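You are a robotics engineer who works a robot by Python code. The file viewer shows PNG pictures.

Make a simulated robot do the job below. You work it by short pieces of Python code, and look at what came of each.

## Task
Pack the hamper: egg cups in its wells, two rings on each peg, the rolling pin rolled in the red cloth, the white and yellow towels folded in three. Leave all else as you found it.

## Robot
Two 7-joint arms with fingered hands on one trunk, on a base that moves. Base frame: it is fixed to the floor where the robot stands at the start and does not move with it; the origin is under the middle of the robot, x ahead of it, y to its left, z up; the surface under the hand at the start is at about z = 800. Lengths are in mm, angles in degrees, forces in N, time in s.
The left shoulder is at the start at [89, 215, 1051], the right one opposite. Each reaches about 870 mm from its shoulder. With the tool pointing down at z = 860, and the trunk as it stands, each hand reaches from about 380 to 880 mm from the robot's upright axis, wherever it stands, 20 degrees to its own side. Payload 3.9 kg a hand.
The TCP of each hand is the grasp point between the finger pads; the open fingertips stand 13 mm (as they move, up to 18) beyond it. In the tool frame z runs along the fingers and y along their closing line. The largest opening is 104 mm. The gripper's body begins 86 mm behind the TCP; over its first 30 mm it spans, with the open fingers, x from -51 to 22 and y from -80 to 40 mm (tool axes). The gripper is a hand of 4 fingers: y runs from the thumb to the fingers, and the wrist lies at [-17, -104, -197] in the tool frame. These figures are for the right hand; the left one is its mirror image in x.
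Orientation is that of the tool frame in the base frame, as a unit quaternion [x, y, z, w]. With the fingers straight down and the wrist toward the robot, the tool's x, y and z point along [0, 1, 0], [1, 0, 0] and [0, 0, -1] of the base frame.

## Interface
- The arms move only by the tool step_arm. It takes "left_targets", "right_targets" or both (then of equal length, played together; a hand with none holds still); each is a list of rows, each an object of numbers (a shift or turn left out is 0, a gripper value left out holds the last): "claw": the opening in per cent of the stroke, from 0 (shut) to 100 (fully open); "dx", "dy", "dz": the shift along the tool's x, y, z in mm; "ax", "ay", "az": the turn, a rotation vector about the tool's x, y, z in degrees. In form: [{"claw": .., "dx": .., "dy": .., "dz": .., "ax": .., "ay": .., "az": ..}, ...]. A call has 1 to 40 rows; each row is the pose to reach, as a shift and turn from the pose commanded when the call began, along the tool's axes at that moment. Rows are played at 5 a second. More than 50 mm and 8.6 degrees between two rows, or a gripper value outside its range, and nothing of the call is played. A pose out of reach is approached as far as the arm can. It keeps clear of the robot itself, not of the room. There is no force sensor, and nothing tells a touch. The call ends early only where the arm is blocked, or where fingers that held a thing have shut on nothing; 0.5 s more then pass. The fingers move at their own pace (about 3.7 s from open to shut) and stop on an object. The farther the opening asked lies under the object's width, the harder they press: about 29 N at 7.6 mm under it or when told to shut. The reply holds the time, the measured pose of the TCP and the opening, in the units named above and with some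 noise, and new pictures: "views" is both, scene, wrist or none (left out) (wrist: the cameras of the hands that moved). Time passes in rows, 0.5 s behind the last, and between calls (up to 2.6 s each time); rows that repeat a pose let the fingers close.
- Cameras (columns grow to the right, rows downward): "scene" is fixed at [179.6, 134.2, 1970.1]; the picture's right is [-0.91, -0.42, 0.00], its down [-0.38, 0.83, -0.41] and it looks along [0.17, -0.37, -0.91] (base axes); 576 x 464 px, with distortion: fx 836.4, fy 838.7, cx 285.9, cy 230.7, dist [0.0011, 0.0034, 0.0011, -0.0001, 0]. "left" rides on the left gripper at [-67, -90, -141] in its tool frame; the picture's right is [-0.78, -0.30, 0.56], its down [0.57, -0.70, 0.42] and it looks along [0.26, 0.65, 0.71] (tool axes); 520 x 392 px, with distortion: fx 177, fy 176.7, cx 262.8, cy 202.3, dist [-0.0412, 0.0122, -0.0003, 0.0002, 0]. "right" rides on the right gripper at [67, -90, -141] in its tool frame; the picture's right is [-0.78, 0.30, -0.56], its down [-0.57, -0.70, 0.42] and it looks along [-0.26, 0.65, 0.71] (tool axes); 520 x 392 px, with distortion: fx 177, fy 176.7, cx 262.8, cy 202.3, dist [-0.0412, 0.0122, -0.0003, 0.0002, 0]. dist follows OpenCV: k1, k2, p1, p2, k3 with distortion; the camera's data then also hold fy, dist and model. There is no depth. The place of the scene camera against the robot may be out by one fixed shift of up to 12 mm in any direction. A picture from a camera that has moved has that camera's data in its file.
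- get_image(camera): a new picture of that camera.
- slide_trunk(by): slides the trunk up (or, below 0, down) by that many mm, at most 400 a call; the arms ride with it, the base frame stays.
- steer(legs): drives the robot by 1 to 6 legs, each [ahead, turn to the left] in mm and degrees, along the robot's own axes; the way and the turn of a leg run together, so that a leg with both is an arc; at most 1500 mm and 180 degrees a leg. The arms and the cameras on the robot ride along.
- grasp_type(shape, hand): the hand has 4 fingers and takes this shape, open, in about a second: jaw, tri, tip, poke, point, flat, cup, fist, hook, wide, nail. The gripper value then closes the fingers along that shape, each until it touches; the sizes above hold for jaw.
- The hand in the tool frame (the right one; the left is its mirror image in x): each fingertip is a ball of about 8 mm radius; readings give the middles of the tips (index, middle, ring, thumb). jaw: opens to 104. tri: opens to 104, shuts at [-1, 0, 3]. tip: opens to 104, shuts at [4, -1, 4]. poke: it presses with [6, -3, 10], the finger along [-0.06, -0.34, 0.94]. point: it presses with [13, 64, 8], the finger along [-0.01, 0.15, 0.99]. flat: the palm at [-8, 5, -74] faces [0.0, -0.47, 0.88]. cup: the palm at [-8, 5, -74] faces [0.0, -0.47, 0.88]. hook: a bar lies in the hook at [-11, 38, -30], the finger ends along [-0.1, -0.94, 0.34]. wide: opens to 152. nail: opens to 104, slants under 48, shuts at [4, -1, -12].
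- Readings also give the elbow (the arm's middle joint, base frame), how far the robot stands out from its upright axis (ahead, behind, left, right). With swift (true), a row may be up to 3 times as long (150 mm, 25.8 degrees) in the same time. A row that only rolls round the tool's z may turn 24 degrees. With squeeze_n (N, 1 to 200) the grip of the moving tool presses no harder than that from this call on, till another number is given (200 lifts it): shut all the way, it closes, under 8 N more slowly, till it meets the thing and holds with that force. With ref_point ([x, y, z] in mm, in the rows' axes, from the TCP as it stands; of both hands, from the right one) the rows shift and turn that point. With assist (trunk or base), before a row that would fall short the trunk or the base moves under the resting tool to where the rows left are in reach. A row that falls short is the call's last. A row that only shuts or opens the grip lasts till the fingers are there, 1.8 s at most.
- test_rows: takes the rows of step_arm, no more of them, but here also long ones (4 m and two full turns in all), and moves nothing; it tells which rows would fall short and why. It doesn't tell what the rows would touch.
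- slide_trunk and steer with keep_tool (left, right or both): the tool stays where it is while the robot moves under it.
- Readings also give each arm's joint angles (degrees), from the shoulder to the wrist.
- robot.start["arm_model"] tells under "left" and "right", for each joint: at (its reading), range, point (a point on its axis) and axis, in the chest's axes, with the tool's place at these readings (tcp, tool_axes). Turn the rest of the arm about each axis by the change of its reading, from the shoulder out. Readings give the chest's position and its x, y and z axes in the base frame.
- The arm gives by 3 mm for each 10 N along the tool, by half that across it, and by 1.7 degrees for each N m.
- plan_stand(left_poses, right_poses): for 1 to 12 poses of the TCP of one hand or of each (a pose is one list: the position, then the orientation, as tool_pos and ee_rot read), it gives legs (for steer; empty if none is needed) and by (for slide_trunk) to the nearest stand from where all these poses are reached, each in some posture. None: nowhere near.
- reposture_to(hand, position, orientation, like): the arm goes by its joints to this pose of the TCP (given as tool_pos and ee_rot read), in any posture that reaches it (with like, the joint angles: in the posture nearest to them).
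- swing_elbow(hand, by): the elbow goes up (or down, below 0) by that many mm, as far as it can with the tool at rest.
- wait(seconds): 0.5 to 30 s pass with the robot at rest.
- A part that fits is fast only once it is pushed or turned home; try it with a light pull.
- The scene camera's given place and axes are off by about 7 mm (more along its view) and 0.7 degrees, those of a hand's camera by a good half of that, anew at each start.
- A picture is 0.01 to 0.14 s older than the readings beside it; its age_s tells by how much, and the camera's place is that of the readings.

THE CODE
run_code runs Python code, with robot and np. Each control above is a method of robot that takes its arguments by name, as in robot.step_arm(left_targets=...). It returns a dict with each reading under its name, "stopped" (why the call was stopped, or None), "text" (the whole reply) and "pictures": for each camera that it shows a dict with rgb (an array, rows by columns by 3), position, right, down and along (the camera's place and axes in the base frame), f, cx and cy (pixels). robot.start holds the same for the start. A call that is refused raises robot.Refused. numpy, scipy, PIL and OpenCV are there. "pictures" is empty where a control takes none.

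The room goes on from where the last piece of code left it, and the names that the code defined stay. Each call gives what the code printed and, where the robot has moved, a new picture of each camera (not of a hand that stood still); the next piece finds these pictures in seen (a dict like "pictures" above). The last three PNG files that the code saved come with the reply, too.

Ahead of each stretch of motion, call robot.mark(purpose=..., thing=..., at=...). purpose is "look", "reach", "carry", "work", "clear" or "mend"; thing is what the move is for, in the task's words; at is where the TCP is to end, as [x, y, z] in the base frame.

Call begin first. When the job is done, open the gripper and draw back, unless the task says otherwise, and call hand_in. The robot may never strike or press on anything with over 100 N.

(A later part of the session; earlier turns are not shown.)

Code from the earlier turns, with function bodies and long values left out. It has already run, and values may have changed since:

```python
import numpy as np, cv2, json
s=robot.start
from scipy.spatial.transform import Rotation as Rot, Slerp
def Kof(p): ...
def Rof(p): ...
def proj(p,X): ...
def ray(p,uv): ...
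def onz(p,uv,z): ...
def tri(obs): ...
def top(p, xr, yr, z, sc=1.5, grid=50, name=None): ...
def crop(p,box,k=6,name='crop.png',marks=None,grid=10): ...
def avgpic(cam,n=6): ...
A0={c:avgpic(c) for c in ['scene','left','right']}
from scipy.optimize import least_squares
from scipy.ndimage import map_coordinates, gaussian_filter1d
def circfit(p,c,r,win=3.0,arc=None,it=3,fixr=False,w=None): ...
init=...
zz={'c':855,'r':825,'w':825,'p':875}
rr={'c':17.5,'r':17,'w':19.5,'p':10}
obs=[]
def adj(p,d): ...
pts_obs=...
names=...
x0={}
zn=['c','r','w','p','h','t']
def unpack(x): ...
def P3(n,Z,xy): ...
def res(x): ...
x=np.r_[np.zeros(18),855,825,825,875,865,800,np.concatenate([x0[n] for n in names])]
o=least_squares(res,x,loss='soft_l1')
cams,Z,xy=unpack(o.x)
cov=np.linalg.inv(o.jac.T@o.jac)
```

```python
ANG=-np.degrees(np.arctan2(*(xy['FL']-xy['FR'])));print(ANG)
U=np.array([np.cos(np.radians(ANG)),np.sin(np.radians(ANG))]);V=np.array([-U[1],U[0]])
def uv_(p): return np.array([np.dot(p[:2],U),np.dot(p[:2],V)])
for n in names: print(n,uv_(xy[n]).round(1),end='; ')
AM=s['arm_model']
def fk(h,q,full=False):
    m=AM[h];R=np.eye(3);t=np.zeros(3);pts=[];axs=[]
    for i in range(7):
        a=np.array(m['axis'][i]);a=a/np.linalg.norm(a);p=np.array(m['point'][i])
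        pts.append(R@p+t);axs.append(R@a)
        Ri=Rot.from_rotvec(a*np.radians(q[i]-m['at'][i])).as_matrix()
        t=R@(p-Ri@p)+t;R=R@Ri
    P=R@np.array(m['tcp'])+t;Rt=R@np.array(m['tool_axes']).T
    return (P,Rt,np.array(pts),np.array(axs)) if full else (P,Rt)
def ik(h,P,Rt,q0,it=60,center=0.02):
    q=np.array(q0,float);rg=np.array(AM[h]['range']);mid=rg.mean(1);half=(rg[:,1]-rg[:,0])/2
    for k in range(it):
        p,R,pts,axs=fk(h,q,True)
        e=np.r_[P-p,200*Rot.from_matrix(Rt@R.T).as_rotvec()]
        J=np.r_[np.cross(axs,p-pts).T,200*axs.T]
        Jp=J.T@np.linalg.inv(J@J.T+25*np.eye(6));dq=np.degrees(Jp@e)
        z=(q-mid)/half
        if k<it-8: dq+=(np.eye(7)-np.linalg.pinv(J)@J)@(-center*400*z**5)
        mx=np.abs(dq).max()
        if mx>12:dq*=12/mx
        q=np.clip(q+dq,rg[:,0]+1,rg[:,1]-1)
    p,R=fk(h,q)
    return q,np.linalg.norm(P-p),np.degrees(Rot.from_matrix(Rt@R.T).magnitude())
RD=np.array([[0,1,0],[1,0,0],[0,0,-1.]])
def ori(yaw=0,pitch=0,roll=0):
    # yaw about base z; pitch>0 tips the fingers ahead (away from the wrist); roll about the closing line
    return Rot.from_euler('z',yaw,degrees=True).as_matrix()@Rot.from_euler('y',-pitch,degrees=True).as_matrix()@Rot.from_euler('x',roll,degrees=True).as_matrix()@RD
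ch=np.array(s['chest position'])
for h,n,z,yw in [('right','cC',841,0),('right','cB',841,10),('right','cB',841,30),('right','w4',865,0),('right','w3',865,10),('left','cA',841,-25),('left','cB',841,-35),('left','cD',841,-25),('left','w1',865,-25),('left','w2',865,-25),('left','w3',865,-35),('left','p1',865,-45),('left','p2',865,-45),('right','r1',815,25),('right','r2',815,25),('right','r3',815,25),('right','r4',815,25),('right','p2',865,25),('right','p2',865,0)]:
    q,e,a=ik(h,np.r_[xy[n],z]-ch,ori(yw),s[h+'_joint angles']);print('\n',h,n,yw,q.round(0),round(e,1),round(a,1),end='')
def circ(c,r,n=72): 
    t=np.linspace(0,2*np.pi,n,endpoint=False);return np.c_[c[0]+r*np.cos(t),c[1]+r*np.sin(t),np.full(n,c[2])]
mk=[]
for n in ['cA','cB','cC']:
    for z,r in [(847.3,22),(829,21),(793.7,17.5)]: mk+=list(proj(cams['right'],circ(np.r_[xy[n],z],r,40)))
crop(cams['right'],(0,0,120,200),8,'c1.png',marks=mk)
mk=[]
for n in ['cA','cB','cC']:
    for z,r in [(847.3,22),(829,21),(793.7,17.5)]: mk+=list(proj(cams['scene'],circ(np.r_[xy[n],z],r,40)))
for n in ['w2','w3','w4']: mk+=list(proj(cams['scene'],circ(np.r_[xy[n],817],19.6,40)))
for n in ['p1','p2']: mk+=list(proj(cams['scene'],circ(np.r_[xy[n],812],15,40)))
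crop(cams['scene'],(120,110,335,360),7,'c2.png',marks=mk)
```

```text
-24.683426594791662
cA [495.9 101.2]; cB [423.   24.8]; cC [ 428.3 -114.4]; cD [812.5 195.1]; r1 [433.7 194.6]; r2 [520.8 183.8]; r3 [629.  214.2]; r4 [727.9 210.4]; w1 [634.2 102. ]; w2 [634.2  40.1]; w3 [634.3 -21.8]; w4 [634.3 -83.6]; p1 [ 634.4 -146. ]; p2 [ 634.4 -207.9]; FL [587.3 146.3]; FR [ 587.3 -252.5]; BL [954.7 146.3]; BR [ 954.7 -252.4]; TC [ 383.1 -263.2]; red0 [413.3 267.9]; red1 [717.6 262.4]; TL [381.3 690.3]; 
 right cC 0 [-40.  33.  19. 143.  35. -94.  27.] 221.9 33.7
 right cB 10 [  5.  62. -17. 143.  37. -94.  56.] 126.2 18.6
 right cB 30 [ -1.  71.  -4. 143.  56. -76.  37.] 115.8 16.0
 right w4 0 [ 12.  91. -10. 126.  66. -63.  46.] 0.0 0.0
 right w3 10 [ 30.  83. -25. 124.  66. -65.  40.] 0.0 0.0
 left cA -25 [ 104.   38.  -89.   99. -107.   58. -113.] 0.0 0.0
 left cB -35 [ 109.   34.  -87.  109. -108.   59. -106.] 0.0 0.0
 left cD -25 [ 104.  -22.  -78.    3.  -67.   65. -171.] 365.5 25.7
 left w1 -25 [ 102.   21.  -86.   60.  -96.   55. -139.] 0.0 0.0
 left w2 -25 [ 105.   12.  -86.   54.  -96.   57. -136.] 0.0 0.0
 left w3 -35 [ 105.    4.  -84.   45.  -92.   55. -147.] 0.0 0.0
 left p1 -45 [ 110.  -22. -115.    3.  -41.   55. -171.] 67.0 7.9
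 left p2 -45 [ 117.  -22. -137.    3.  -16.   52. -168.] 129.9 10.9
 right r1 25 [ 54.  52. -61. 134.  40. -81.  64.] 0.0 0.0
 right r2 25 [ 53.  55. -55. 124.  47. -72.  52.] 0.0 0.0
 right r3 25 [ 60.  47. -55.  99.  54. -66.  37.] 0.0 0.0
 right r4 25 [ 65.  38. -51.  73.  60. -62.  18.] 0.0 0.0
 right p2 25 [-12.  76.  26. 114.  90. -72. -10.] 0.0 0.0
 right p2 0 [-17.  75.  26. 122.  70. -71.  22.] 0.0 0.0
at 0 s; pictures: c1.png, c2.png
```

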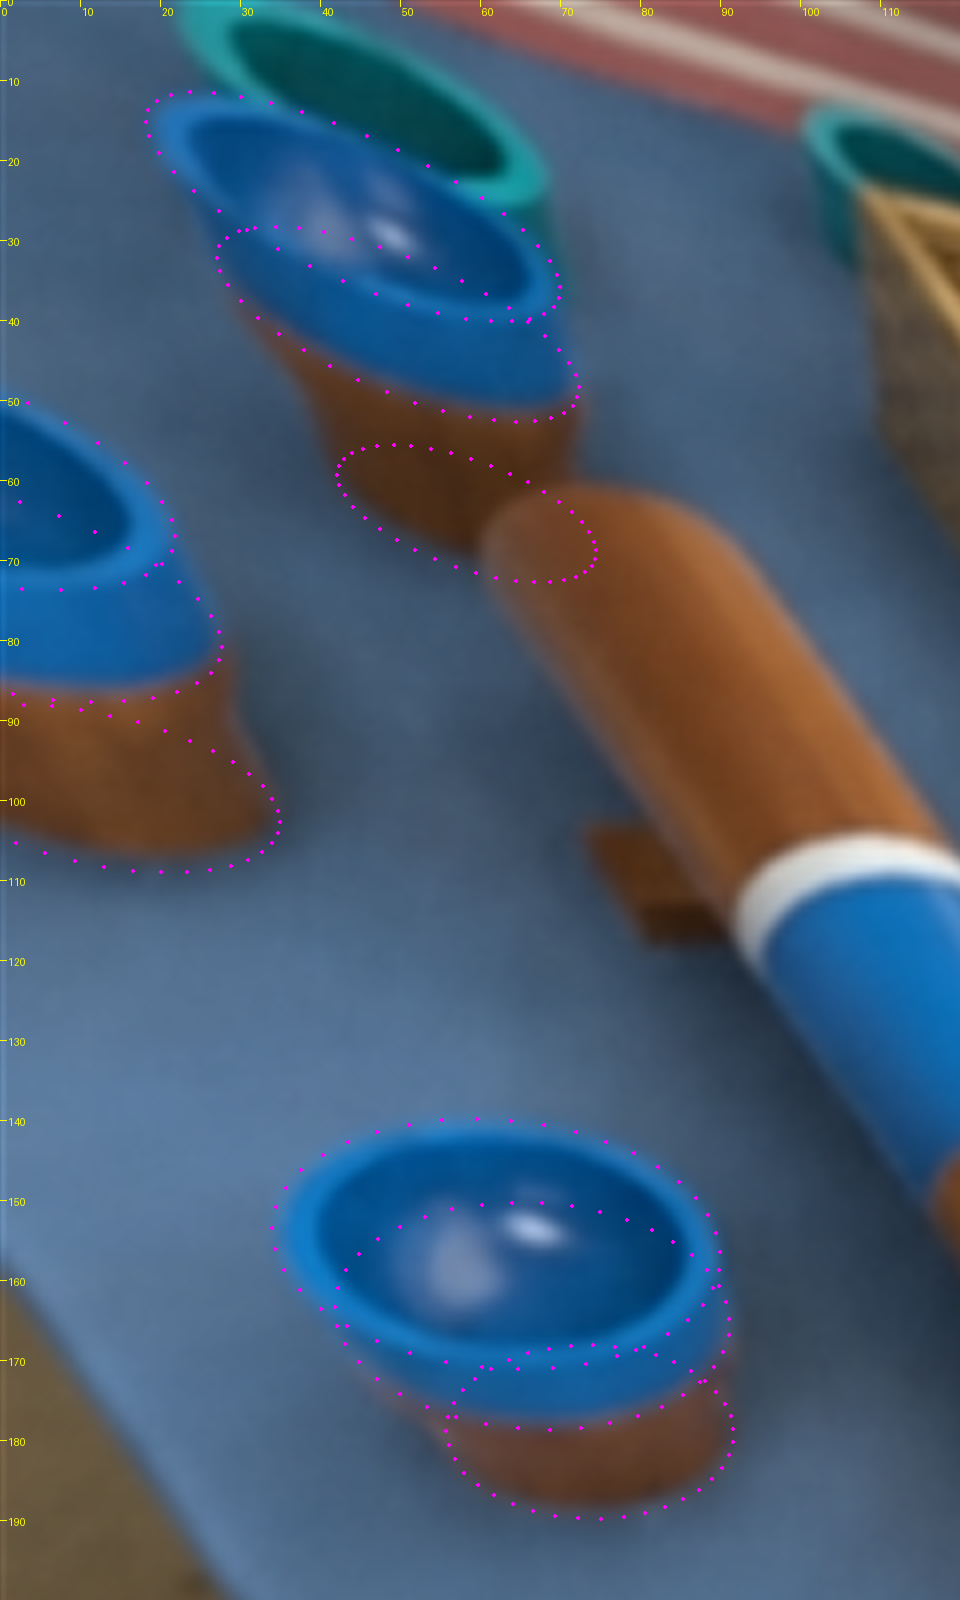

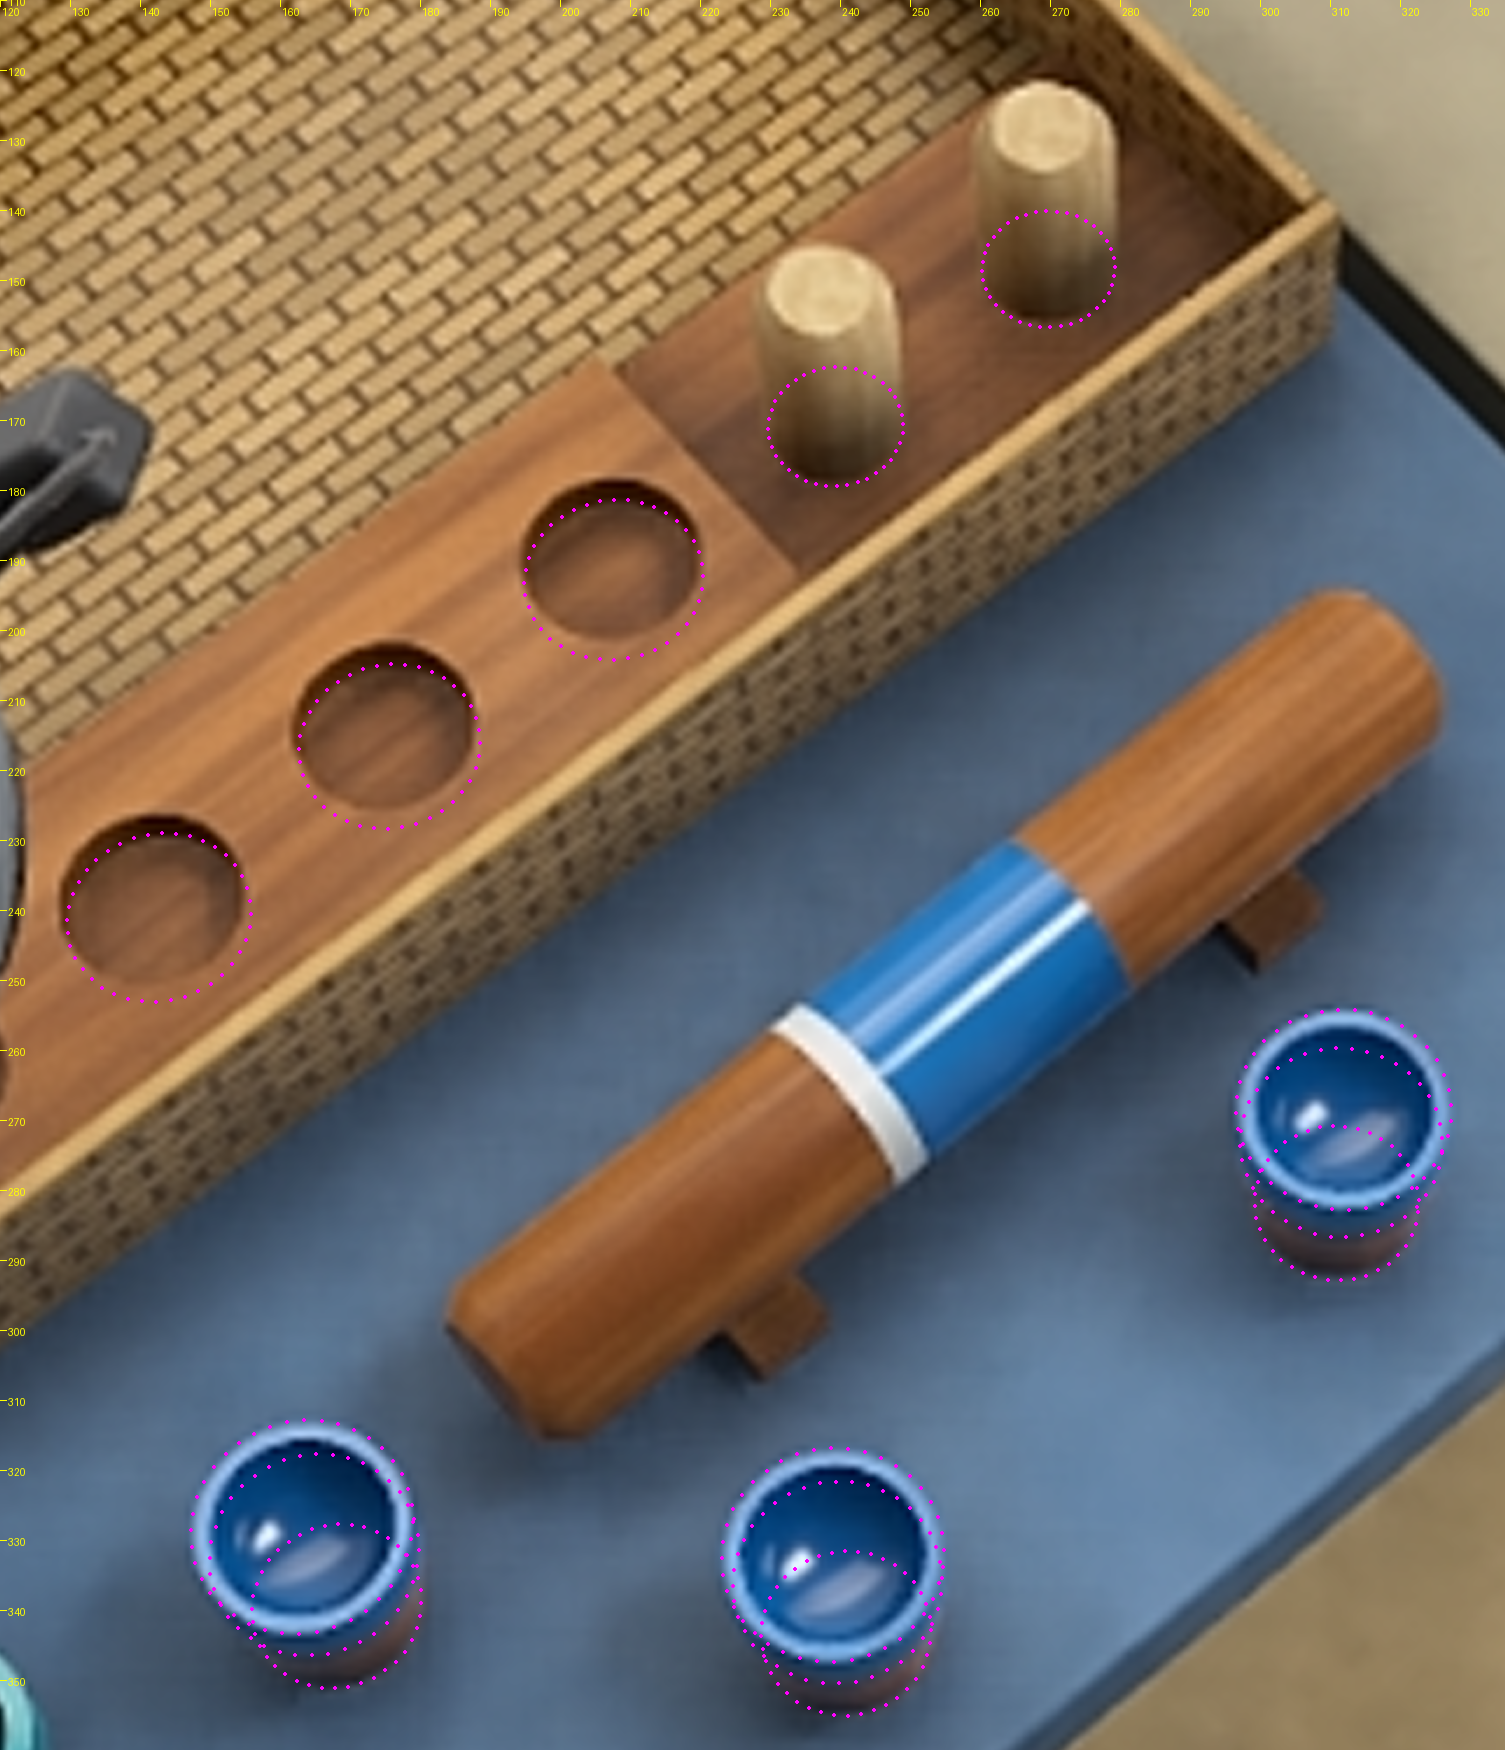

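```python
def ik(h,P,Rt,q0,wreg=0.02):
    rg=np.array(AM[h]['range'],float);q0=np.clip(np.array(q0,float),rg[:,0]+1.01,rg[:,1]-1.01);mid=rg.mean(1);half=(rg[:,1]-rg[:,0])/2
    def f(q):
        p,R=fk(h,q);return np.r_[p-P,200*Rot.from_matrix(R@Rt.T).as_rotvec(),wreg*(q-q0),1.5*((q-mid)/half)**9]
    o=least_squares(f,q0,bounds=(rg[:,0]+1,rg[:,1]-1),max_nfev=60)
    p,R=fk(h,o.x);return o.x,np.linalg.norm(P-p),np.degrees(Rot.from_matrix(Rt@R.T).magnitude())
CMD={h:[np.array(s[h+'_tool_pos'],float),Rot.from_quat(s[h+'_ee_rot']).as_matrix(),100.] for h in('left','right')}
for h in CMD: CMD[h][1]=RD.copy()
LAST=dict(s)
def meas(h,r=None):
    r=r or LAST;return np.array(r[h+'_tool_pos'],float),Rot.from_quat(r[h+'_ee_rot']).as_matrix()
def dense(h,wps,rad=40,start=None):
    # wps: (pos,R or None,claw or None); returns a dense path with rounded corners
    p0,R0,c0=start or CMD[h];Ps=[np.array(p0,float)];Rs=[R0];Cs=[c0]
    for w in wps:
        Ps.append(np.array(w[0],float) if w[0] is not None else Ps[-1]);Rs.append(w[1] if len(w)>1 and w[1] is not None else Rs[-1]);Cs.append(w[2] if len(w)>2 and w[2] is not None else Cs[-1])
    Ps=np.array(Ps);n=len(Ps);rots=Rot.from_matrix(np.array(Rs))
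    seg=np.array([max(np.linalg.norm(Ps[i+1]-Ps[i]),np.degrees((rots[i].inv()*rots[i+1]).magnitude())*5.2,0.5) for i in range(n-1)])
    cs=np.r_[0,np.cumsum(seg)];t=np.linspace(0,cs[-1],max(int(cs[-1]),20)+1)
    P=np.stack([np.interp(t,cs,Ps[:,k]) for k in range(3)],1)
    for i in range(1,n-1):
        r=min(rad,seg[i-1]*0.5,seg[i]*0.5)
        if r<1: continue
        a=Ps[i]+(Ps[i-1]-Ps[i])*r/seg[i-1];b=Ps[i]+(Ps[i+1]-Ps[i])*r/seg[i]
        m=(t>cs[i]-r)&(t<cs[i]+r);u=((t[m]-cs[i]+r)/(2*r))[:,None]
        P[m]=(1-u)**2*a+2*u*(1-u)*Ps[i]+u**2*b
    return t,P,Slerp(cs,rots),lambda x:np.interp(x,cs,Cs)
def profile(Lh,v,acc=70,vend=None):
    # arc lengths per row; v in mm/s
    step=v/5;a=max(step/3,1);ae=a if vend is None else vend/5
    x=np.linspace(0,Lh,400);vv=np.minimum(step,np.minimum(np.sqrt((a*.6)**2+2*a*x),np.sqrt((ae*.6)**2+2*ae*(Lh-x))))
    T=np.r_[0,np.cumsum(np.diff(x)/((vv[1:]+vv[:-1])/2))];n=max(1,int(np.ceil(T[-1])))
    return T/T[-1],x/Lh,n
def poses(h,wps,v=200,rad=40,vend=None,n=None,start=None):
    t,P,sl,cf=dense(h,wps,rad,start);Tn,xn,n0=profile(t[-1],v,vend=vend);n=n or n0
    ss=np.clip(np.interp(np.arange(1,n+1)/n,Tn,xn)*t[-1],0,t[-1])
    return [(np.array([np.interp(x,t,P[:,k]) for k in range(3)]),sl(min(x,sl.times[-1])).as_matrix(),float(cf(x))) for x in ss]
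def torows(h,ps):
    p0,R0,_=CMD[h];o=[]
    for p,R,c in ps:
        d=R0.T@(p-p0);a=np.degrees(Rot.from_matrix(R0.T@R).as_rotvec())
        o.append(dict(dx=float(d[0]),dy=float(d[1]),dz=float(d[2]),ax=float(a[0]),ay=float(a[1]),az=float(a[2]),claw=float(np.clip(c,0,100))))
    return o
def ypr(R):
    e=Rot.from_matrix(R@RD.T).as_euler('ZYX',degrees=True);return np.array([e[0],-e[1],e[2]])
def status(r,hs=('left','right')):
    for h in hs:
        p,R=meas(h,r);print(h,'t',r['time_s'],'pos',p,'ypr',ypr(R).round(1),'err',(p-CMD[h][0]).round(1),np.degrees(Rot.from_matrix(R@CMD[h][1].T).as_rotvec()).round(1),'open',r[h+'_opening'],'q',np.round(r[h+'_joint angles']).astype(int).tolist(),'elbow',np.round(r[h+'_elbow']).astype(int).tolist())
    if r['stopped']: print('STOPPED',r['stopped'])
def play(left=None,right=None,free=True,quiet=False,**kw):
    global LAST
    pl={h:list(x) for h,x in(('left',left),('right',right)) if x}
    n=max(len(x) for x in pl.values())
    for h in pl: pl[h]+=[pl[h][-1]]*(n-len(pl[h]))
    for i in range(0,n,40):
        part={h:x[i:i+40] for h,x in pl.items()}
        r=robot.step_arm(**{h+'_targets':torows(h,x) for h,x in part.items()},**kw);LAST=r
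        for h,x in part.items(): CMD[h]=[x[-1][0].copy(),x[-1][1].copy(),x[-1][2]]
        if r['stopped']:
            print(r['text'][:700]);status(r,pl)
            for h in pl: CMD[h][0],CMD[h][1]=meas(h,r)
            raise RuntimeError('stopped: '+str(r['stopped']))
    if not quiet: status(r,pl)
    if free:
        for h in pl:
            p,R=meas(h,r);e=p-CMD[h][0];a=Rot.from_matrix(R@CMD[h][1].T).as_rotvec()
            if np.linalg.norm(e)<4 and np.linalg.norm(a)<0.03:
                CMD[h][0]=CMD[h][0]+0.5*e;CMD[h][1]=Rot.from_rotvec(0.2*a).as_matrix()@CMD[h][1]
    return r
def test(left=None,right=None):
    pl={h:list(x) for h,x in(('left',left),('right',right)) if x}
    n=max(len(x) for x in pl.values())
    for h in pl:
        pl[h]+=[pl[h][-1]]*(n-len(pl[h]))
        if n>40: pl[h]=[pl[h][int(round(i))] for i in np.linspace(0,n-1,40)]
    r=robot.test_rows(**{h+'_targets':torows(h,x) for h,x in pl.items()});print(r['text']);return r
def W(n,z): return np.r_[xy[n],z]
def T(u,v,z): return np.r_[u*U+v*V,z]
r=test(left=poses('left',[(W('cA',900),ori(-35)),(W('cA',841),),(W('cA',900),),(W('w2',900),),(W('w2',862),)]));print(r.keys())
test(left=poses('left',[(W('cB',900),ori(-50)),(W('cB',841),),(W('cB',900),),(W('w3',900),),(W('w3',862),)]))
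for yw in (0,30,60):
    test(right=poses('right',[(W('cC',900),ori(yw)),(W('cC',841),)]))
    q,e,a=ik('right',W('cC',841)-ch,ori(yw),s['right_joint angles']);print(q.round(),e,a)
# the pin
for uvp,z in [((186,299),822),((199,315),822),((311,195),822),((325.5,211),822),((223,301),800),((229,307),803),((238,298),803),((300,248.5),803),((309,239),803)]: print(uv_(onz(cams['scene'],uvp,z)[0]).round(1))
```

```text
every row is in reach
left fingertips at the last pose, as now bent (base frame): [[634.0, -273.0, 860.0], [648.0, -255.0, 859.0], [661.0, -235.0, 863.0], [543.0, -195.0, 862.0]]
dict_keys(['stopped', 'text', 'every row is in reach', 'left fingertips at the last pose, as now bent (base frame)', 'pictures'])
every row is in reach
left fingertips at the last pose, as now bent (base frame): [[595.0, -338.0, 860.0], [613.0, -324.0, 859.0], [632.0, -309.0, 863.0], [528.0, -239.0, 862.0]]
right hand would fall short: row 4, 5, 6, 7, 8, 9, 10 (row 4: joint 1, 4 at its end (1 is at the shoulder); short by 35.0 mm and 0.0 degrees; the last pose is in reach with the trunk moved by -50.0 mm; with assist the robot looks for a place from which the rows are in reach)
right fingertips at the last pose, as now bent (base frame): [[402.0, -271.0, 839.0], [403.0, -294.0, 838.0], [402.0, -318.0, 842.0], [283.0, -282.0, 840.0]]
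[-65.  95.  63. 143.  88. -60.  42.] 51.9186746280642 16.431064799937175
right hand would fall short: row 4, 5, 6, 7, 8, 9, 10 (row 4: joint 1, 4 at its end (1 is at the shoulder); short by 6.0 mm and 1.0 degrees; another posture of the arm reaches the last pose; with assist the robot looks for a place from which the rows are in reach)
right fingertips at the last pose, as now bent (base frame): [[388.0, -243.0, 838.0], [400.0, -262.0, 837.0], [411.0, -284.0, 842.0], [291.0, -312.0, 840.0]]
[-65.  86.  63. 143. 106. -53.  -2.] 29.760325028357865 10.168876362729833
right hand would fall short: row 11, 12 (row 11: joint 1, 4 at its end (1 is at the shoulder); short by 25.0 mm and 0.0 degrees; another posture of the arm reaches the last pose; with assist the robot looks for a place from which the rows are in reach)
right fingertips at the last pose, as now bent (base frame): [[362.0, -226.0, 838.0], [383.0, -236.0, 837.0], [403.0, -249.0, 842.0], [313.0, -335.0, 840.0]]
[-65.  85.  65. 143. 119. -56. -35.] 4.51759108976109 1.584887357511269
[518.   47.6]
[486.8  48.3]
[ 526.7 -199.7]
[ 492.2 -198.6]
[488.    5.2]
[474.1   4.9]
[476.3 -13.9]
[ 476.7 -134.6]
[ 479.6 -155.1]
at 0 s; pictures: scene
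```

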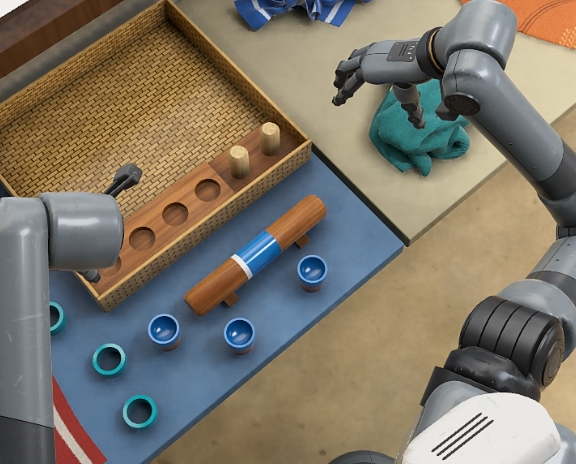

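```python
for yw in (-45,-55):
    test(left=poses('left',[(W('cC',900),ori(yw)),(W('cC',838),),(W('cC',900),),(W('w4',900),),(W('w4',860),)]))
    for n,z in(('cC',838),('w4',860)):
        q,e,a=ik('left',W(n,z)-ch,ori(yw),s['left_joint angles']);print(q.round(),e,a)
robot.mark(purpose='reach',thing='egg cup',at=W('cC',840).tolist())
r=robot.grasp_type(shape='tri',hand='left');LAST=r;print(r['text'])
```

```text
left hand would fall short: row 20, 21 (row 20: the arm would meet the robot's body; short by 22.0 mm and 0.0 degrees; another posture of the arm reaches the last pose; with assist the robot looks for a place from which the rows are in reach)
left fingertips at the last pose, as now bent (base frame): [[574.0, -392.0, 859.0], [591.0, -376.0, 858.0], [608.0, -359.0, 861.0], [498.0, -299.0, 861.0]]
[ 102.    9.  -76.   90. -114.   66. -116.] 0.00260428931190907 0.0015111585732963079
[ 101.   -9.  -71.   31.  -98.   56. -163.] 0.04402073066903045 0.01477383880289613
left hand would fall short: row 19, 20, 21 (row 19: joint 7 at its end (1 is at the shoulder); short by 13.0 mm and 0.0 degrees; another posture of the arm reaches the last pose; with assist the robot looks for a place from which the rows are in reach)
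left fingertips at the last pose, as now bent (base frame): [[565.0, -397.0, 859.0], [584.0, -384.0, 858.0], [604.0, -371.0, 862.0], [506.0, -292.0, 860.0]]
[  99.   11.  -75.   90. -111.   61. -128.] 0.001961783465041945 0.001310875421290309
[ 101.   -5.  -75.   36.  -90.   51. -171.] 5.112889087813945 2.4431944276310107
time_s: 0.9
left_tool_pos: [600.2, -95.1, 1047.3]
left_ee_rot: [0.707, 0.707, -0.003, 0.001]
left_opening: 103.7
left_shape: tri
left_fingertips: [[-12.0, 59.2, 3.0], [10.8, 60.5, 4.2], [30.1, -7.7, -47.8], [-0.4, -59.8, 1.1]]
left_joint angles: [110.5, 31.6, -69.3, 65.0, -102.8, 86.7, -123.0]
left_elbow: [354.0, 224.9, 1168.9]
right_tool_pos: [333.9, -508.3, 956.5]
right_ee_rot: [0.708, 0.706, 0.002, 0.002]
right_opening: 103.7
right_shape: jaw
right_fingertips: [[11.6, 59.0, 3.3], [-11.4, 60.0, 3.1], [-35.9, 59.3, 0.5], [-0.4, -59.7, 1.5]]
right_joint angles: [-24.4, 56.2, 65.1, 131.9, 83.5, -99.8, 6.9]
right_elbow: [-13.0, -474.0, 900.0]
trunk travel left (down, up): [-477.0, 463.0]
robot x, y, heading: [-1.2, -3.3, 0.1]
stands out: [680.0, 240.0, 300.0, 560.0]
chest position: [0.2, -0.1, 1023.8]
chest axes: [[1.0, 0.0, -0.0001], [0.0, 1.0, 0.0002], [0.0001, -0.0002, 1.0]]
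at 1 s; pictures: scene
```

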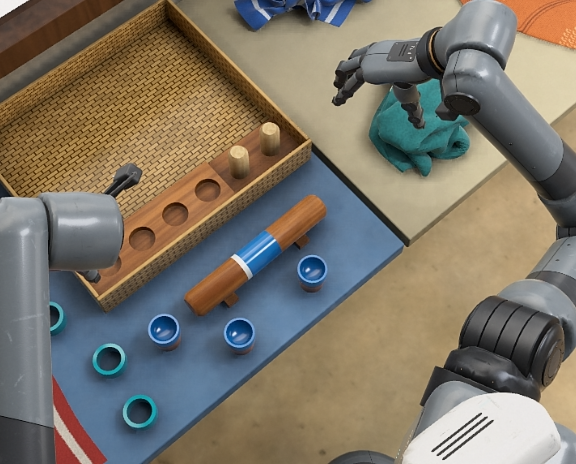

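```python
test(left=poses('left',[(W('cC',900),ori(-42)),(W('cC',838),),(W('cC',900),),(W('w3',900),),(W('w3',860),)]))
robot.mark(purpose='reach',thing='egg cup',at=W('cC',840).tolist())
r=play(left=poses('left',[(W('cC',935)+[20,15,0],ori(-42),66),(W('cC',880),None,66)],v=220))
print(r['left_fingertips'])
LOG=[]
def snap(cam,n=4):
    p=avgpic(cam,n);p['read']=LAST;p['cam']=cam;LOG.append(p);return p
pl=snap('left');ps=snap('scene')
def marks(p,ns):
    mk=[]
    for n in ns: mk+=list(proj(p,circ(W(n,ZZ.get(n,Z[n[0]])),RR[n[0]],30)))
    return mk
ZZ={};RR={'c':18.3,'r':17.2,'w':19.55,'p':11.2}
crop(pl,(0,0,520,392),3,'c1.png',marks=marks(pl,[n for n in names if n[0] in 'cwp' or n in('r1','r2','r3','r4')]),grid=20)
```

```text
every row is in reach
left fingertips at the last pose, as now bent (base frame): [[602.0, -334.0, 858.0], [618.0, -317.0, 857.0], [581.0, -257.0, 909.0], [522.0, -245.0, 860.0]]
left t 3.6 pos [ 340.6 -283.4  881. ] ypr [-42.2   0.2  -0.1] err [-0.8 -0.6  1. ] [-0.2 -0.1 -0.2] open 67.1 q [107, 11, -73, 90, -109, 69, -115] elbow [359, 130, 1118]
[[-11.4, 41.3, 3.7], [11.3, 42.4, 3.3], [29.4, -7.2, -54.6], [-0.1, -43.4, 3.0]]
at 4 s; pictures: scene, left, c1.png
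```

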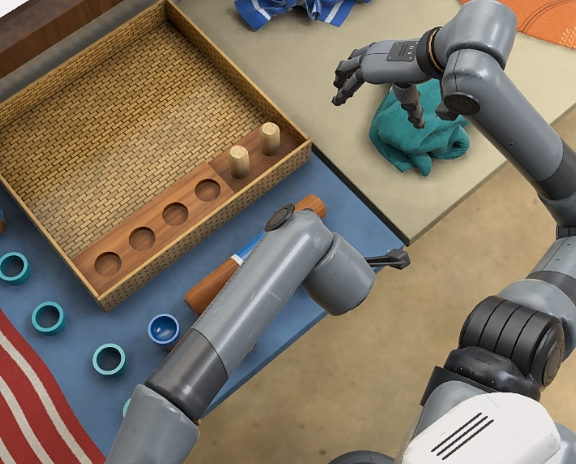

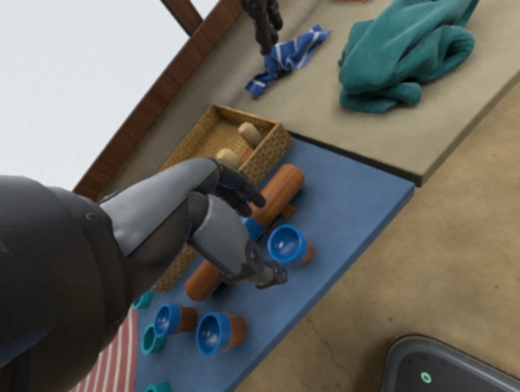

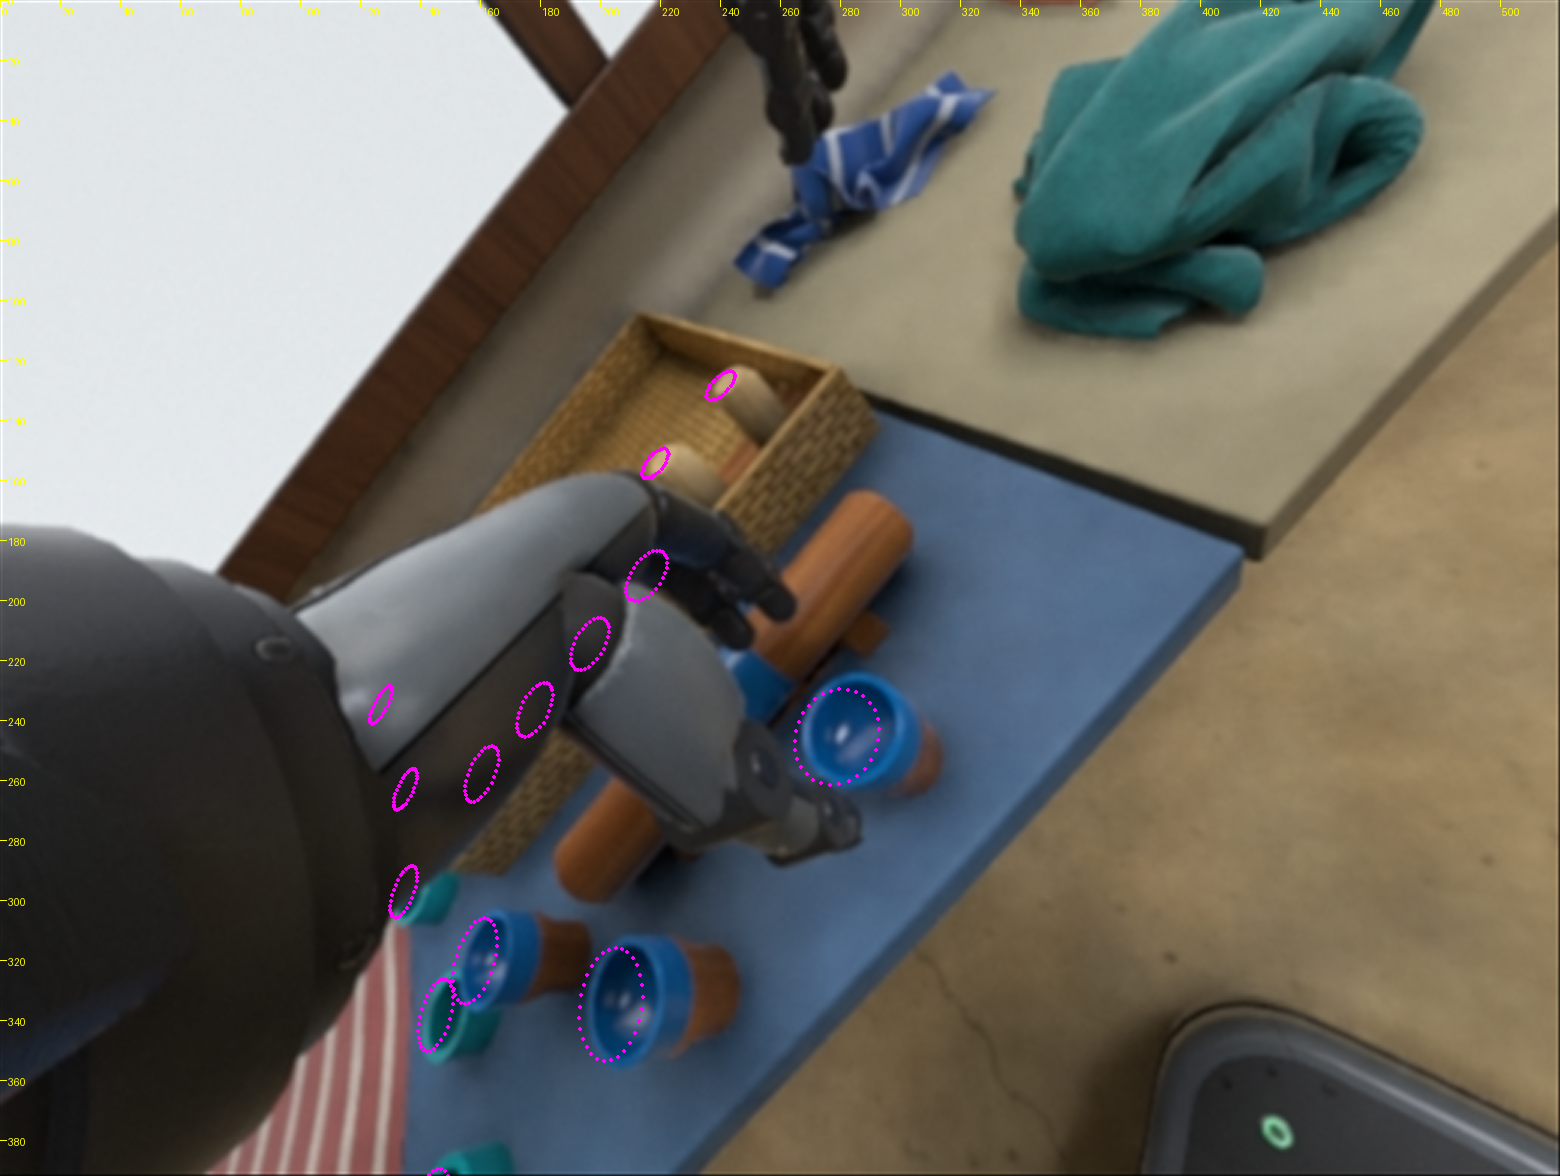

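```python
def tipsW(r,h):
    p,R=meas(h,r);return np.array(r[h+'_fingertips'])@R.T+p
def ballmarks(p,C,rad=8):
    mk=[]
    for c in np.atleast_2d(C):
        d=c-p['position'];d/=np.linalg.norm(d);a=np.cross(d,[0.1,0.2,1]);a/=np.linalg.norm(a);b=np.cross(d,a)
        t=np.linspace(0,2*np.pi,20,endpoint=False);mk+=list(proj(p,c+rad*(np.outer(np.cos(t),a)+np.outer(np.sin(t),b))))+list(proj(p,c))
    return mk
crop(pl,(200,160,330,300),10,'c1.png',marks=ballmarks(pl,tipsW(LAST,'left')))
print(pl['position'],pl['along']);p,R=meas('left');print(R.T@(pl['position']-p),R.T@pl['along'],R.T@pl['right'])
p,R=meas('left',s);print(R.T@(A0['left']['position']-p),R.T@A0['left']['along'],R.T@A0['left']['right'])
crop(pl,(120,90,430,392),5,'c2.png')
```

```text
[ 228.7 -271.2 1021.3] [ 0.6589 -0.2416 -0.7125]
[ -66.36015759  -90.57386657 -140.52488811] [0.26480936 0.64777987 0.71444613] [-0.77717527 -0.29540323  0.55578358]
[ -66.39652779  -89.99826389 -140.47257239] [0.26585284 0.64702642 0.71467987] [-0.77495987 -0.29752993  0.55763727]
at 4 s; pictures: c1.png, c2.png
```

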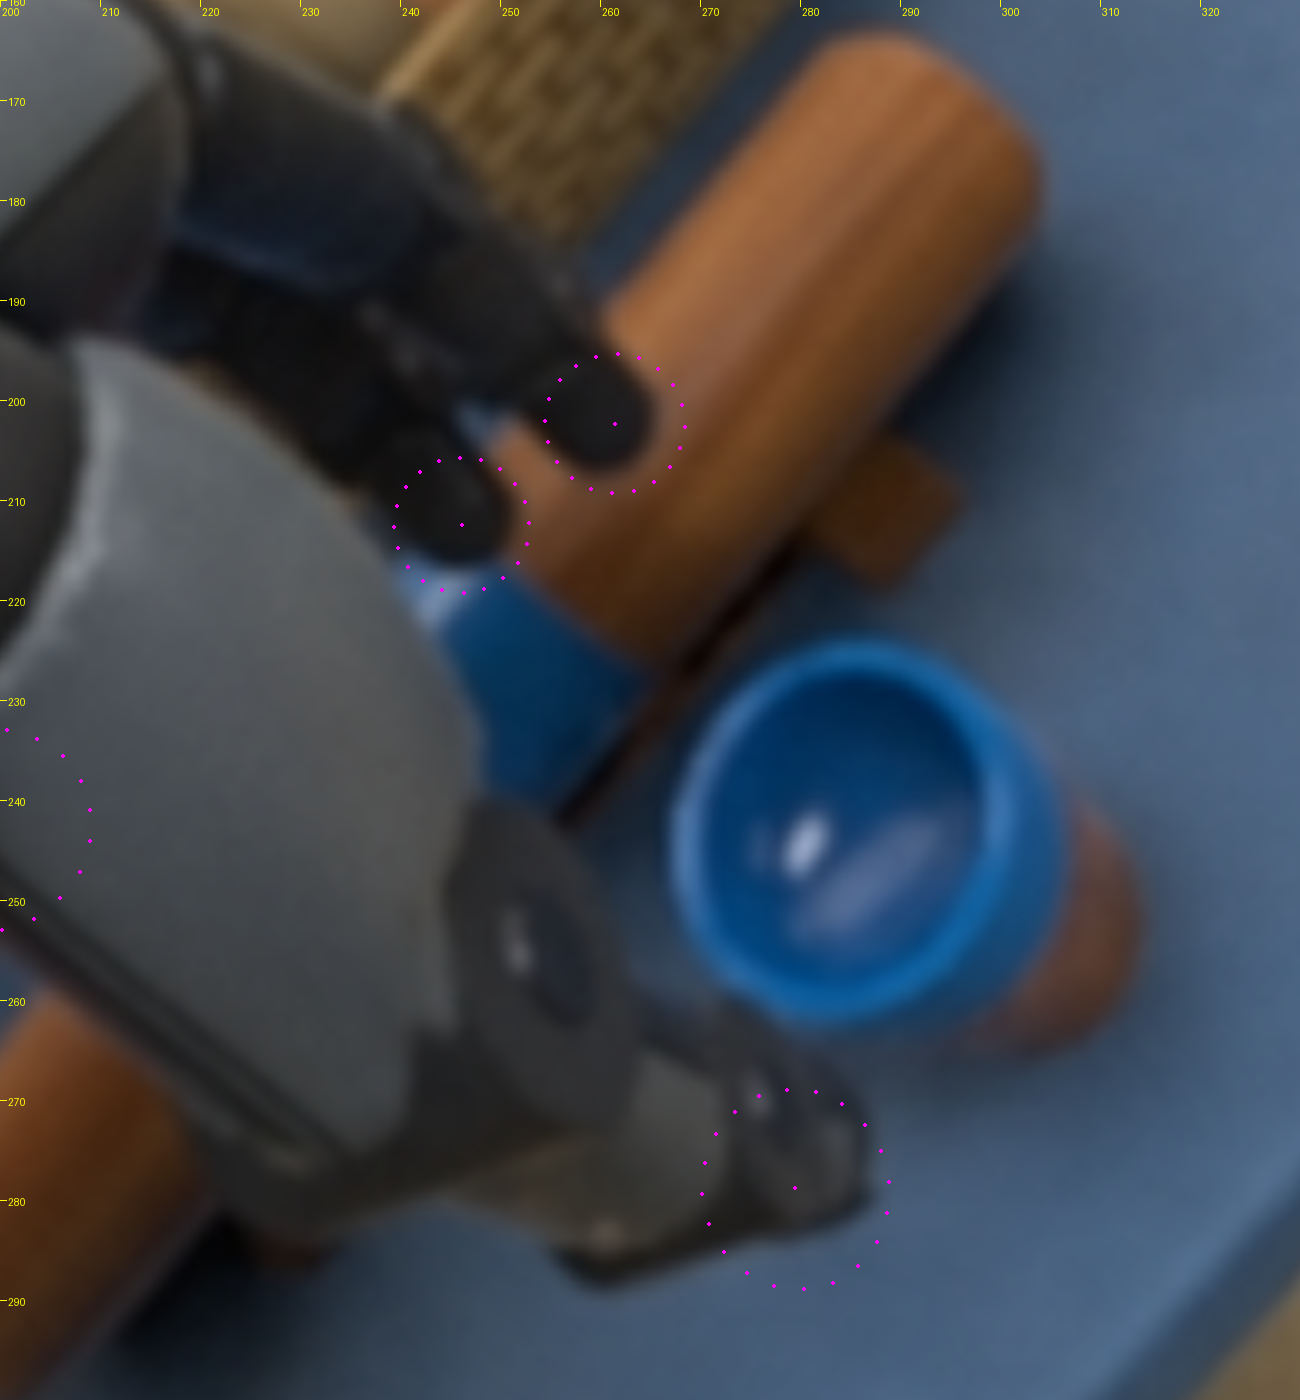

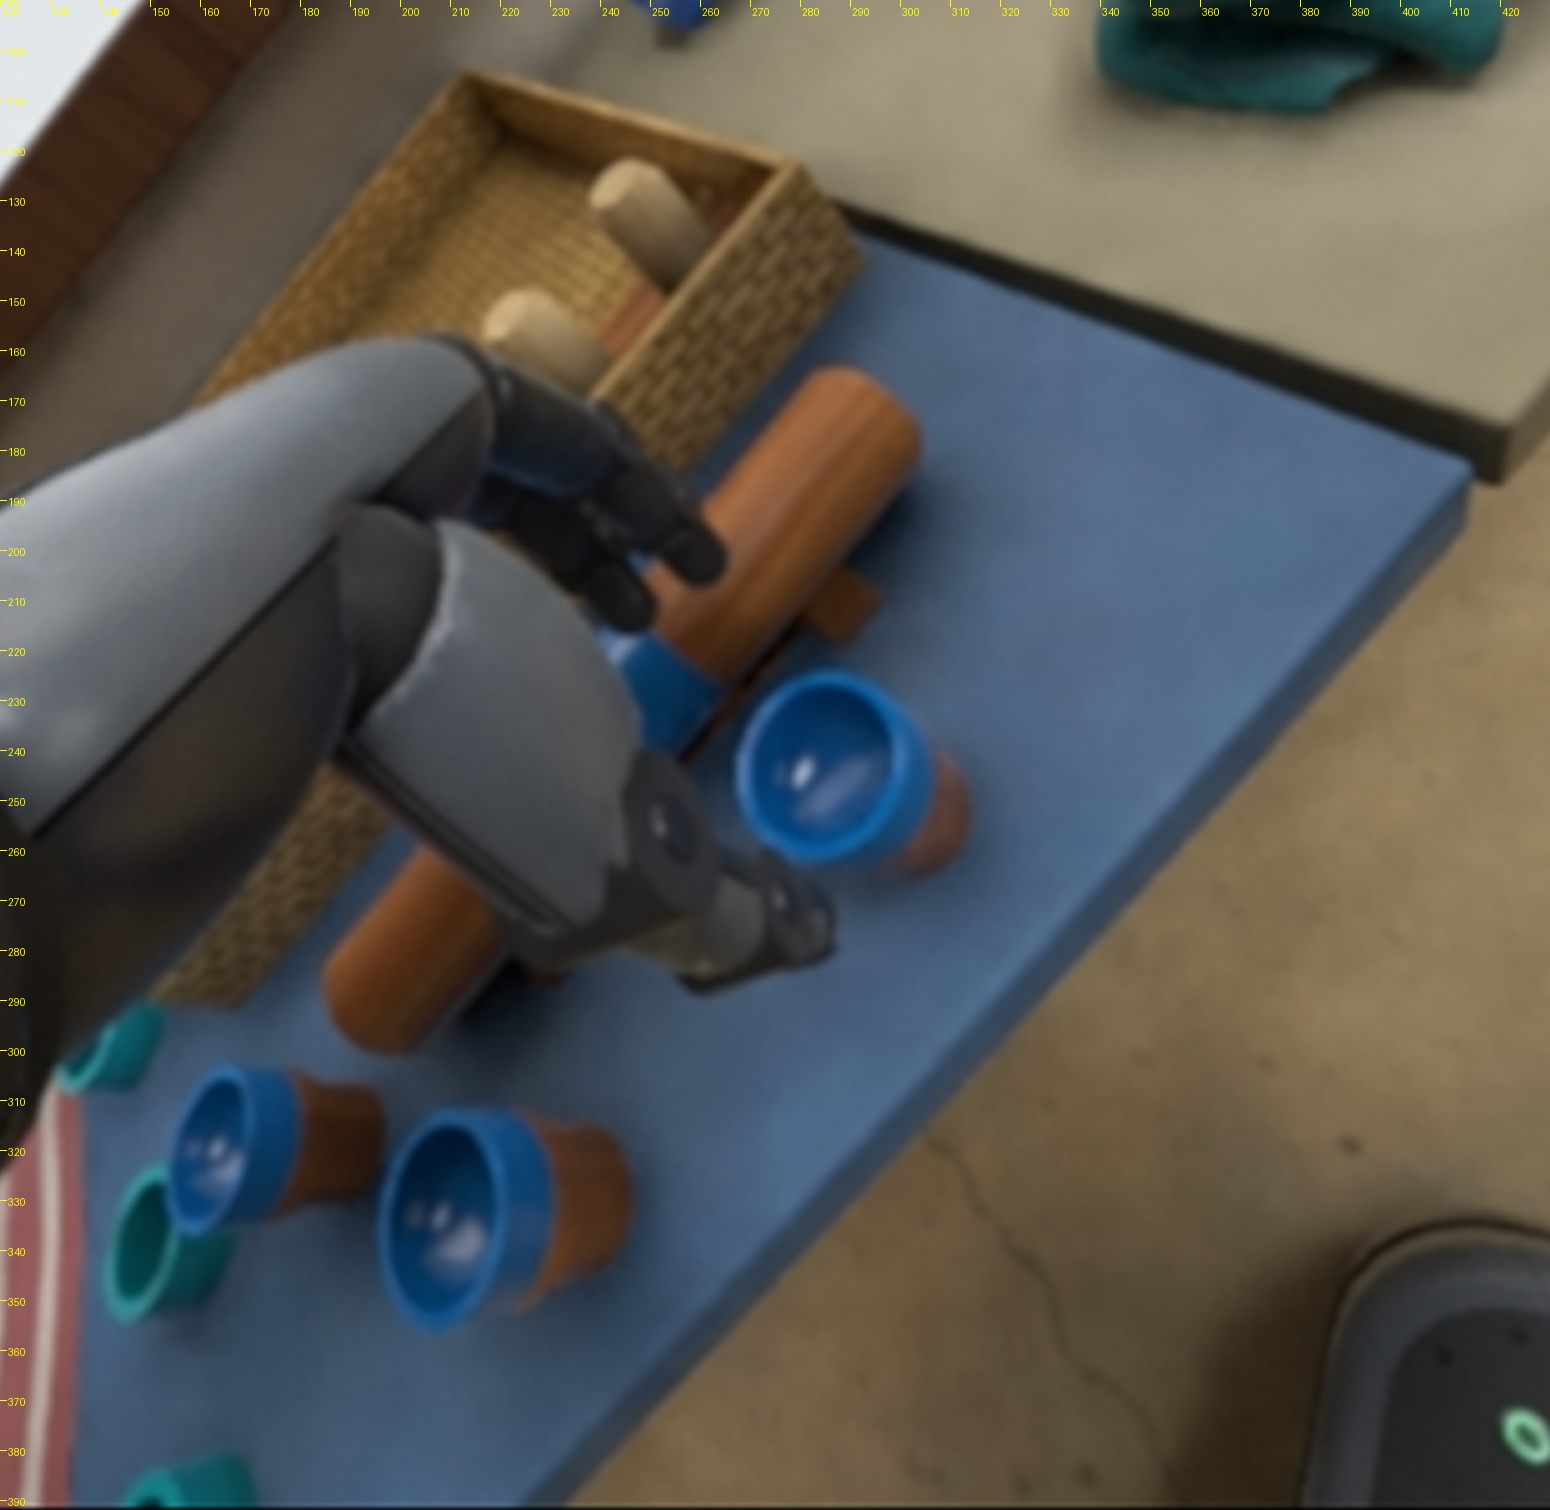

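```python
PICS=[]  # dict(p,cam,obs=[(name,uv,sigma)],tips=[(tool point,uv,sigma)])
for cam in ['scene','left','right']:
    A0[cam]['read']=s;A0[cam]['cam']=cam
    PICS.append(dict(p=A0[cam],cam=cam,obs=[(n,uv,0.5 if n[0]=='p' else 0.2) for c,n,uv,r_,z in obs if c==cam]+[(n,np.array(uv),0.7) for c,n,uv in pts_obs if c==cam and not(c=='scene' and n=='TC')],tips=[]))
def adjc(p,he,d):
    # he: shift and turn in the camera's own axes; d: shift and turn of the whole hand in base axes
    q=dict(p);Rc=Rof(p).T;pos=p['position']+Rc@he[:3];Rc=Rc@Rot.from_rotvec(np.radians(he[3:])).as_matrix()
    if d is not None:
        tp=np.array(p['read'][p['cam']+'_tool_pos']);Rd=Rot.from_rotvec(np.radians(d[3:])).as_matrix();pos=tp+d[:3]+Rd@(pos-tp);Rc=Rd@Rc
    q['position']=pos;q['right'],q['down'],q['along']=Rc.T
    return q
HE={'scene':np.zeros(6),'left':np.zeros(6),'right':np.zeros(6)}
def runBA(verbose=True):
    global xy,Z
    nm=list(xy);wi=[i for i,q in enumerate(PICS) if q['cam']!='scene']
    x=np.r_[HE['scene'],HE['left'],HE['right'],[Z[k] for k in zn],np.concatenate([xy[n] for n in nm]),np.concatenate([PICS[i].get('d',np.zeros(6)) for i in wi])]
    def un(x):
        he=dict(scene=x[:6],left=x[6:12],right=x[12:18]);Zz=dict(zip(zn,x[18:24]));XY={n:x[24+2*i:26+2*i] for i,n in enumerate(nm)}
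        k=24+2*len(nm);D={i:x[k+6*j:k+6*j+6] for j,i in enumerate(wi)};return he,Zz,XY,D
    def f(x,rep=False):
        he,Zz,XY,D=un(x);o=[he['scene']/np.array([9,9,11,.45,.45,.45]),he['left']/np.array([2,2,3,.3,.3,.3]),he['right']/np.array([2,2,3,.3,.3,.3])]
        for i,q in enumerate(PICS):
            c=adjc(q['p'],he[q['cam']],D.get(i))
            if i in D:o.append(D[i]/np.array([2,2,2,.25,.25,.25]))
            X=np.array([P3(n,Zz,XY) for n,_,_ in q['obs']]);e=proj(c,X)-np.array([a[1] for a in q['obs']]);o.append((e/np.array([a[2] for a in q['obs']])[:,None]).ravel())
            if rep: print(i,q['cam'],D.get(i,np.zeros(6)).round(2),'max',np.abs(e).max().round(2),[(a[0],ee.round(1)) for a,ee in zip(q['obs'],e) if np.abs(ee).max()>2*a[2]])
            if q['tips']:
                c=adjc(q['p'],he[q['cam']],None);tp,Rt=meas(q['cam'],q['p']['read'])
                e=proj(c,np.array([a[0] for a in q['tips']])@Rt.T+tp)-np.array([a[1] for a in q['tips']]);o.append((e/np.array([a[2] for a in q['tips']])[:,None]).ravel())
                if rep: print('  tips',e.round(1).tolist())
        a=XY['FL']-XY['FR'];b=XY['BL']-XY['FL']
        o+=[(XY['w1']-2*XY['w2']+XY['w3'])/0.2,(XY['w2']-2*XY['w3']+XY['w4'])/0.2,(XY['FL']-XY['FR']-XY['BL']+XY['BR'])/0.5,[a@b/np.linalg.norm(a)/0.5,(Zz['t']-800)/8]]
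        return np.concatenate(o)
    o=least_squares(f,x,loss='soft_l1',x_scale='jac');he,Z,xy,D=un(o.x);HE.update(he)
    for i in D:PICS[i]['d']=D[i]
    if verbose: f(o.x,True);print({k:v.round(2).tolist() for k,v in HE.items()},{k:round(float(v),1) for k,v in Z.items()},round(o.cost,1))
def cam_of(q): return adjc(q['p'],HE[q['cam']],q.get('d'))
def fixed(p,d=None): return adjc(p,HE[p['cam']],d)
def addpic(p,circles={},points={},tips=[],d=None):
    c=fixed(p,d);ob=[]
    for n,a in circles.items():
        a=a or {};c0=W(n,Z[n[0]]) if 'uv' not in a else onz(c,a['uv'],Z[n[0]])[0]
        c2,r_,e,k=circfit(c,c0,RR[n[0]],win=a.get('win',2.0),arc=a.get('arc'),fixr='arc' in a);print(' ',n,(c2[:2]-xy[n]).round(1),'r',round(r_,2),'e',round(e,2),k)
        ob.append((n,proj(c,c2)[0],0.5 if n[0]=='p' or 'arc' in a else 0.2))
    ob+=[(n,np.array(u,float),0.7) for n,u in points.items()]
    PICS.append(dict(p=p,cam=p['cam'],obs=ob,tips=tips));return PICS[-1]
runBA(False)
q1=addpic(pl,{'cC':{'uv':(284,243.5)},'cB':{'uv':(208.5,334)},'cA':{'uv':(162.5,320)}},{'FRt':(279.5,121.6),'FRb':(294,141.5),'BRt':(212,103.8),'TC':(414,183),'FLb':(167,291.5),'p2':(241.5,127.3),'p1':(220,153.3)},
  tips=[(LAST['left_fingertips'][0],(260.2,201.6),0.8),(LAST['left_fingertips'][1],(245,211.3),0.8)])
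addpic(ps,{'w1':None,'r3':None,'r4':None,'r2':None,'w2':None})
runBA()
for n in names: print(n,xy[n].round(1),end='; ')
```

```text
cC [-4.5 -5.2] r 18.07 e 0.16 72
  cB [-4.9 -4.5] r 17.97 e 0.18 67
  cA [-6.6 -3. ] r 19.61 e 0.25 59
  w1 [0.1 0.1] r 19.66 e 0.13 72
  r3 [-0.2  0.1] r 17.22 e 0.0 72
  r4 [-0.  0.] r 17.2 e 0.18 58
  r2 [-0.1  0.1] r 17.23 e 0.01 72
  w2 [0.  0.1] r 19.66 e 0.04 72
0 scene [0. 0. 0. 0. 0. 0.] max 0.96 []
1 left [-0.69 -0.16  0.89  0.   -0.08  0.05] max 0.68 []
2 right [-1.46 -1.68 -0.2   0.01  0.21  0.15] max 1.12 []
3 left [ 2.78  1.7  -0.02  0.05 -0.04 -0.28] max 1.78 [('cA', array([-0.1, -0.6])), ('TC', array([-0.1, -1.8]))]
  tips [[0.3, -0.2], [0.3, 0.3]]
4 scene [0. 0. 0. 0. 0. 0.] max 0.04 []
{'scene': [-6.12, 3.47, 9.28, 0.1, -0.1, -0.32], 'left': [0.99, 1.43, -0.49, 0.08, 0.05, 0.22], 'right': [0.56, 2.93, -0.65, -0.24, -0.24, -0.23]} {'c': 845.8, 'r': 816.6, 'w': 825.7, 'p': 872.1, 'h': 848.1, 't': 793.6} 23.3
cA [ 489.5 -116.7]; cB [ 391.9 -156.2]; cC [ 338.3 -285.1]; cD [ 816.4 -163.2]; r1 [471.8  -6.1]; r2 [546.4 -52.2]; r3 [657.3 -69.5]; r4 [ 745.5 -114.1]; w1 [ 615.7 -173.7]; w2 [ 589.9 -230.1]; w3 [ 564.2 -286.4]; w4 [ 538.5 -342.8]; p1 [ 512.7 -399.5]; p2 [ 487.  -455.7]; FL [ 591.3 -114.1]; FR [ 425.4 -477.4]; BL [ 925.2 -266.5]; BR [ 759.4 -629.7]; TC [ 234.9 -402.4]; red0 [483.7  68.9]; red1 [756.9 -63.2]; TL [629.8 463.4];
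at 4 s; pictures: none, as the robot has not moved
```

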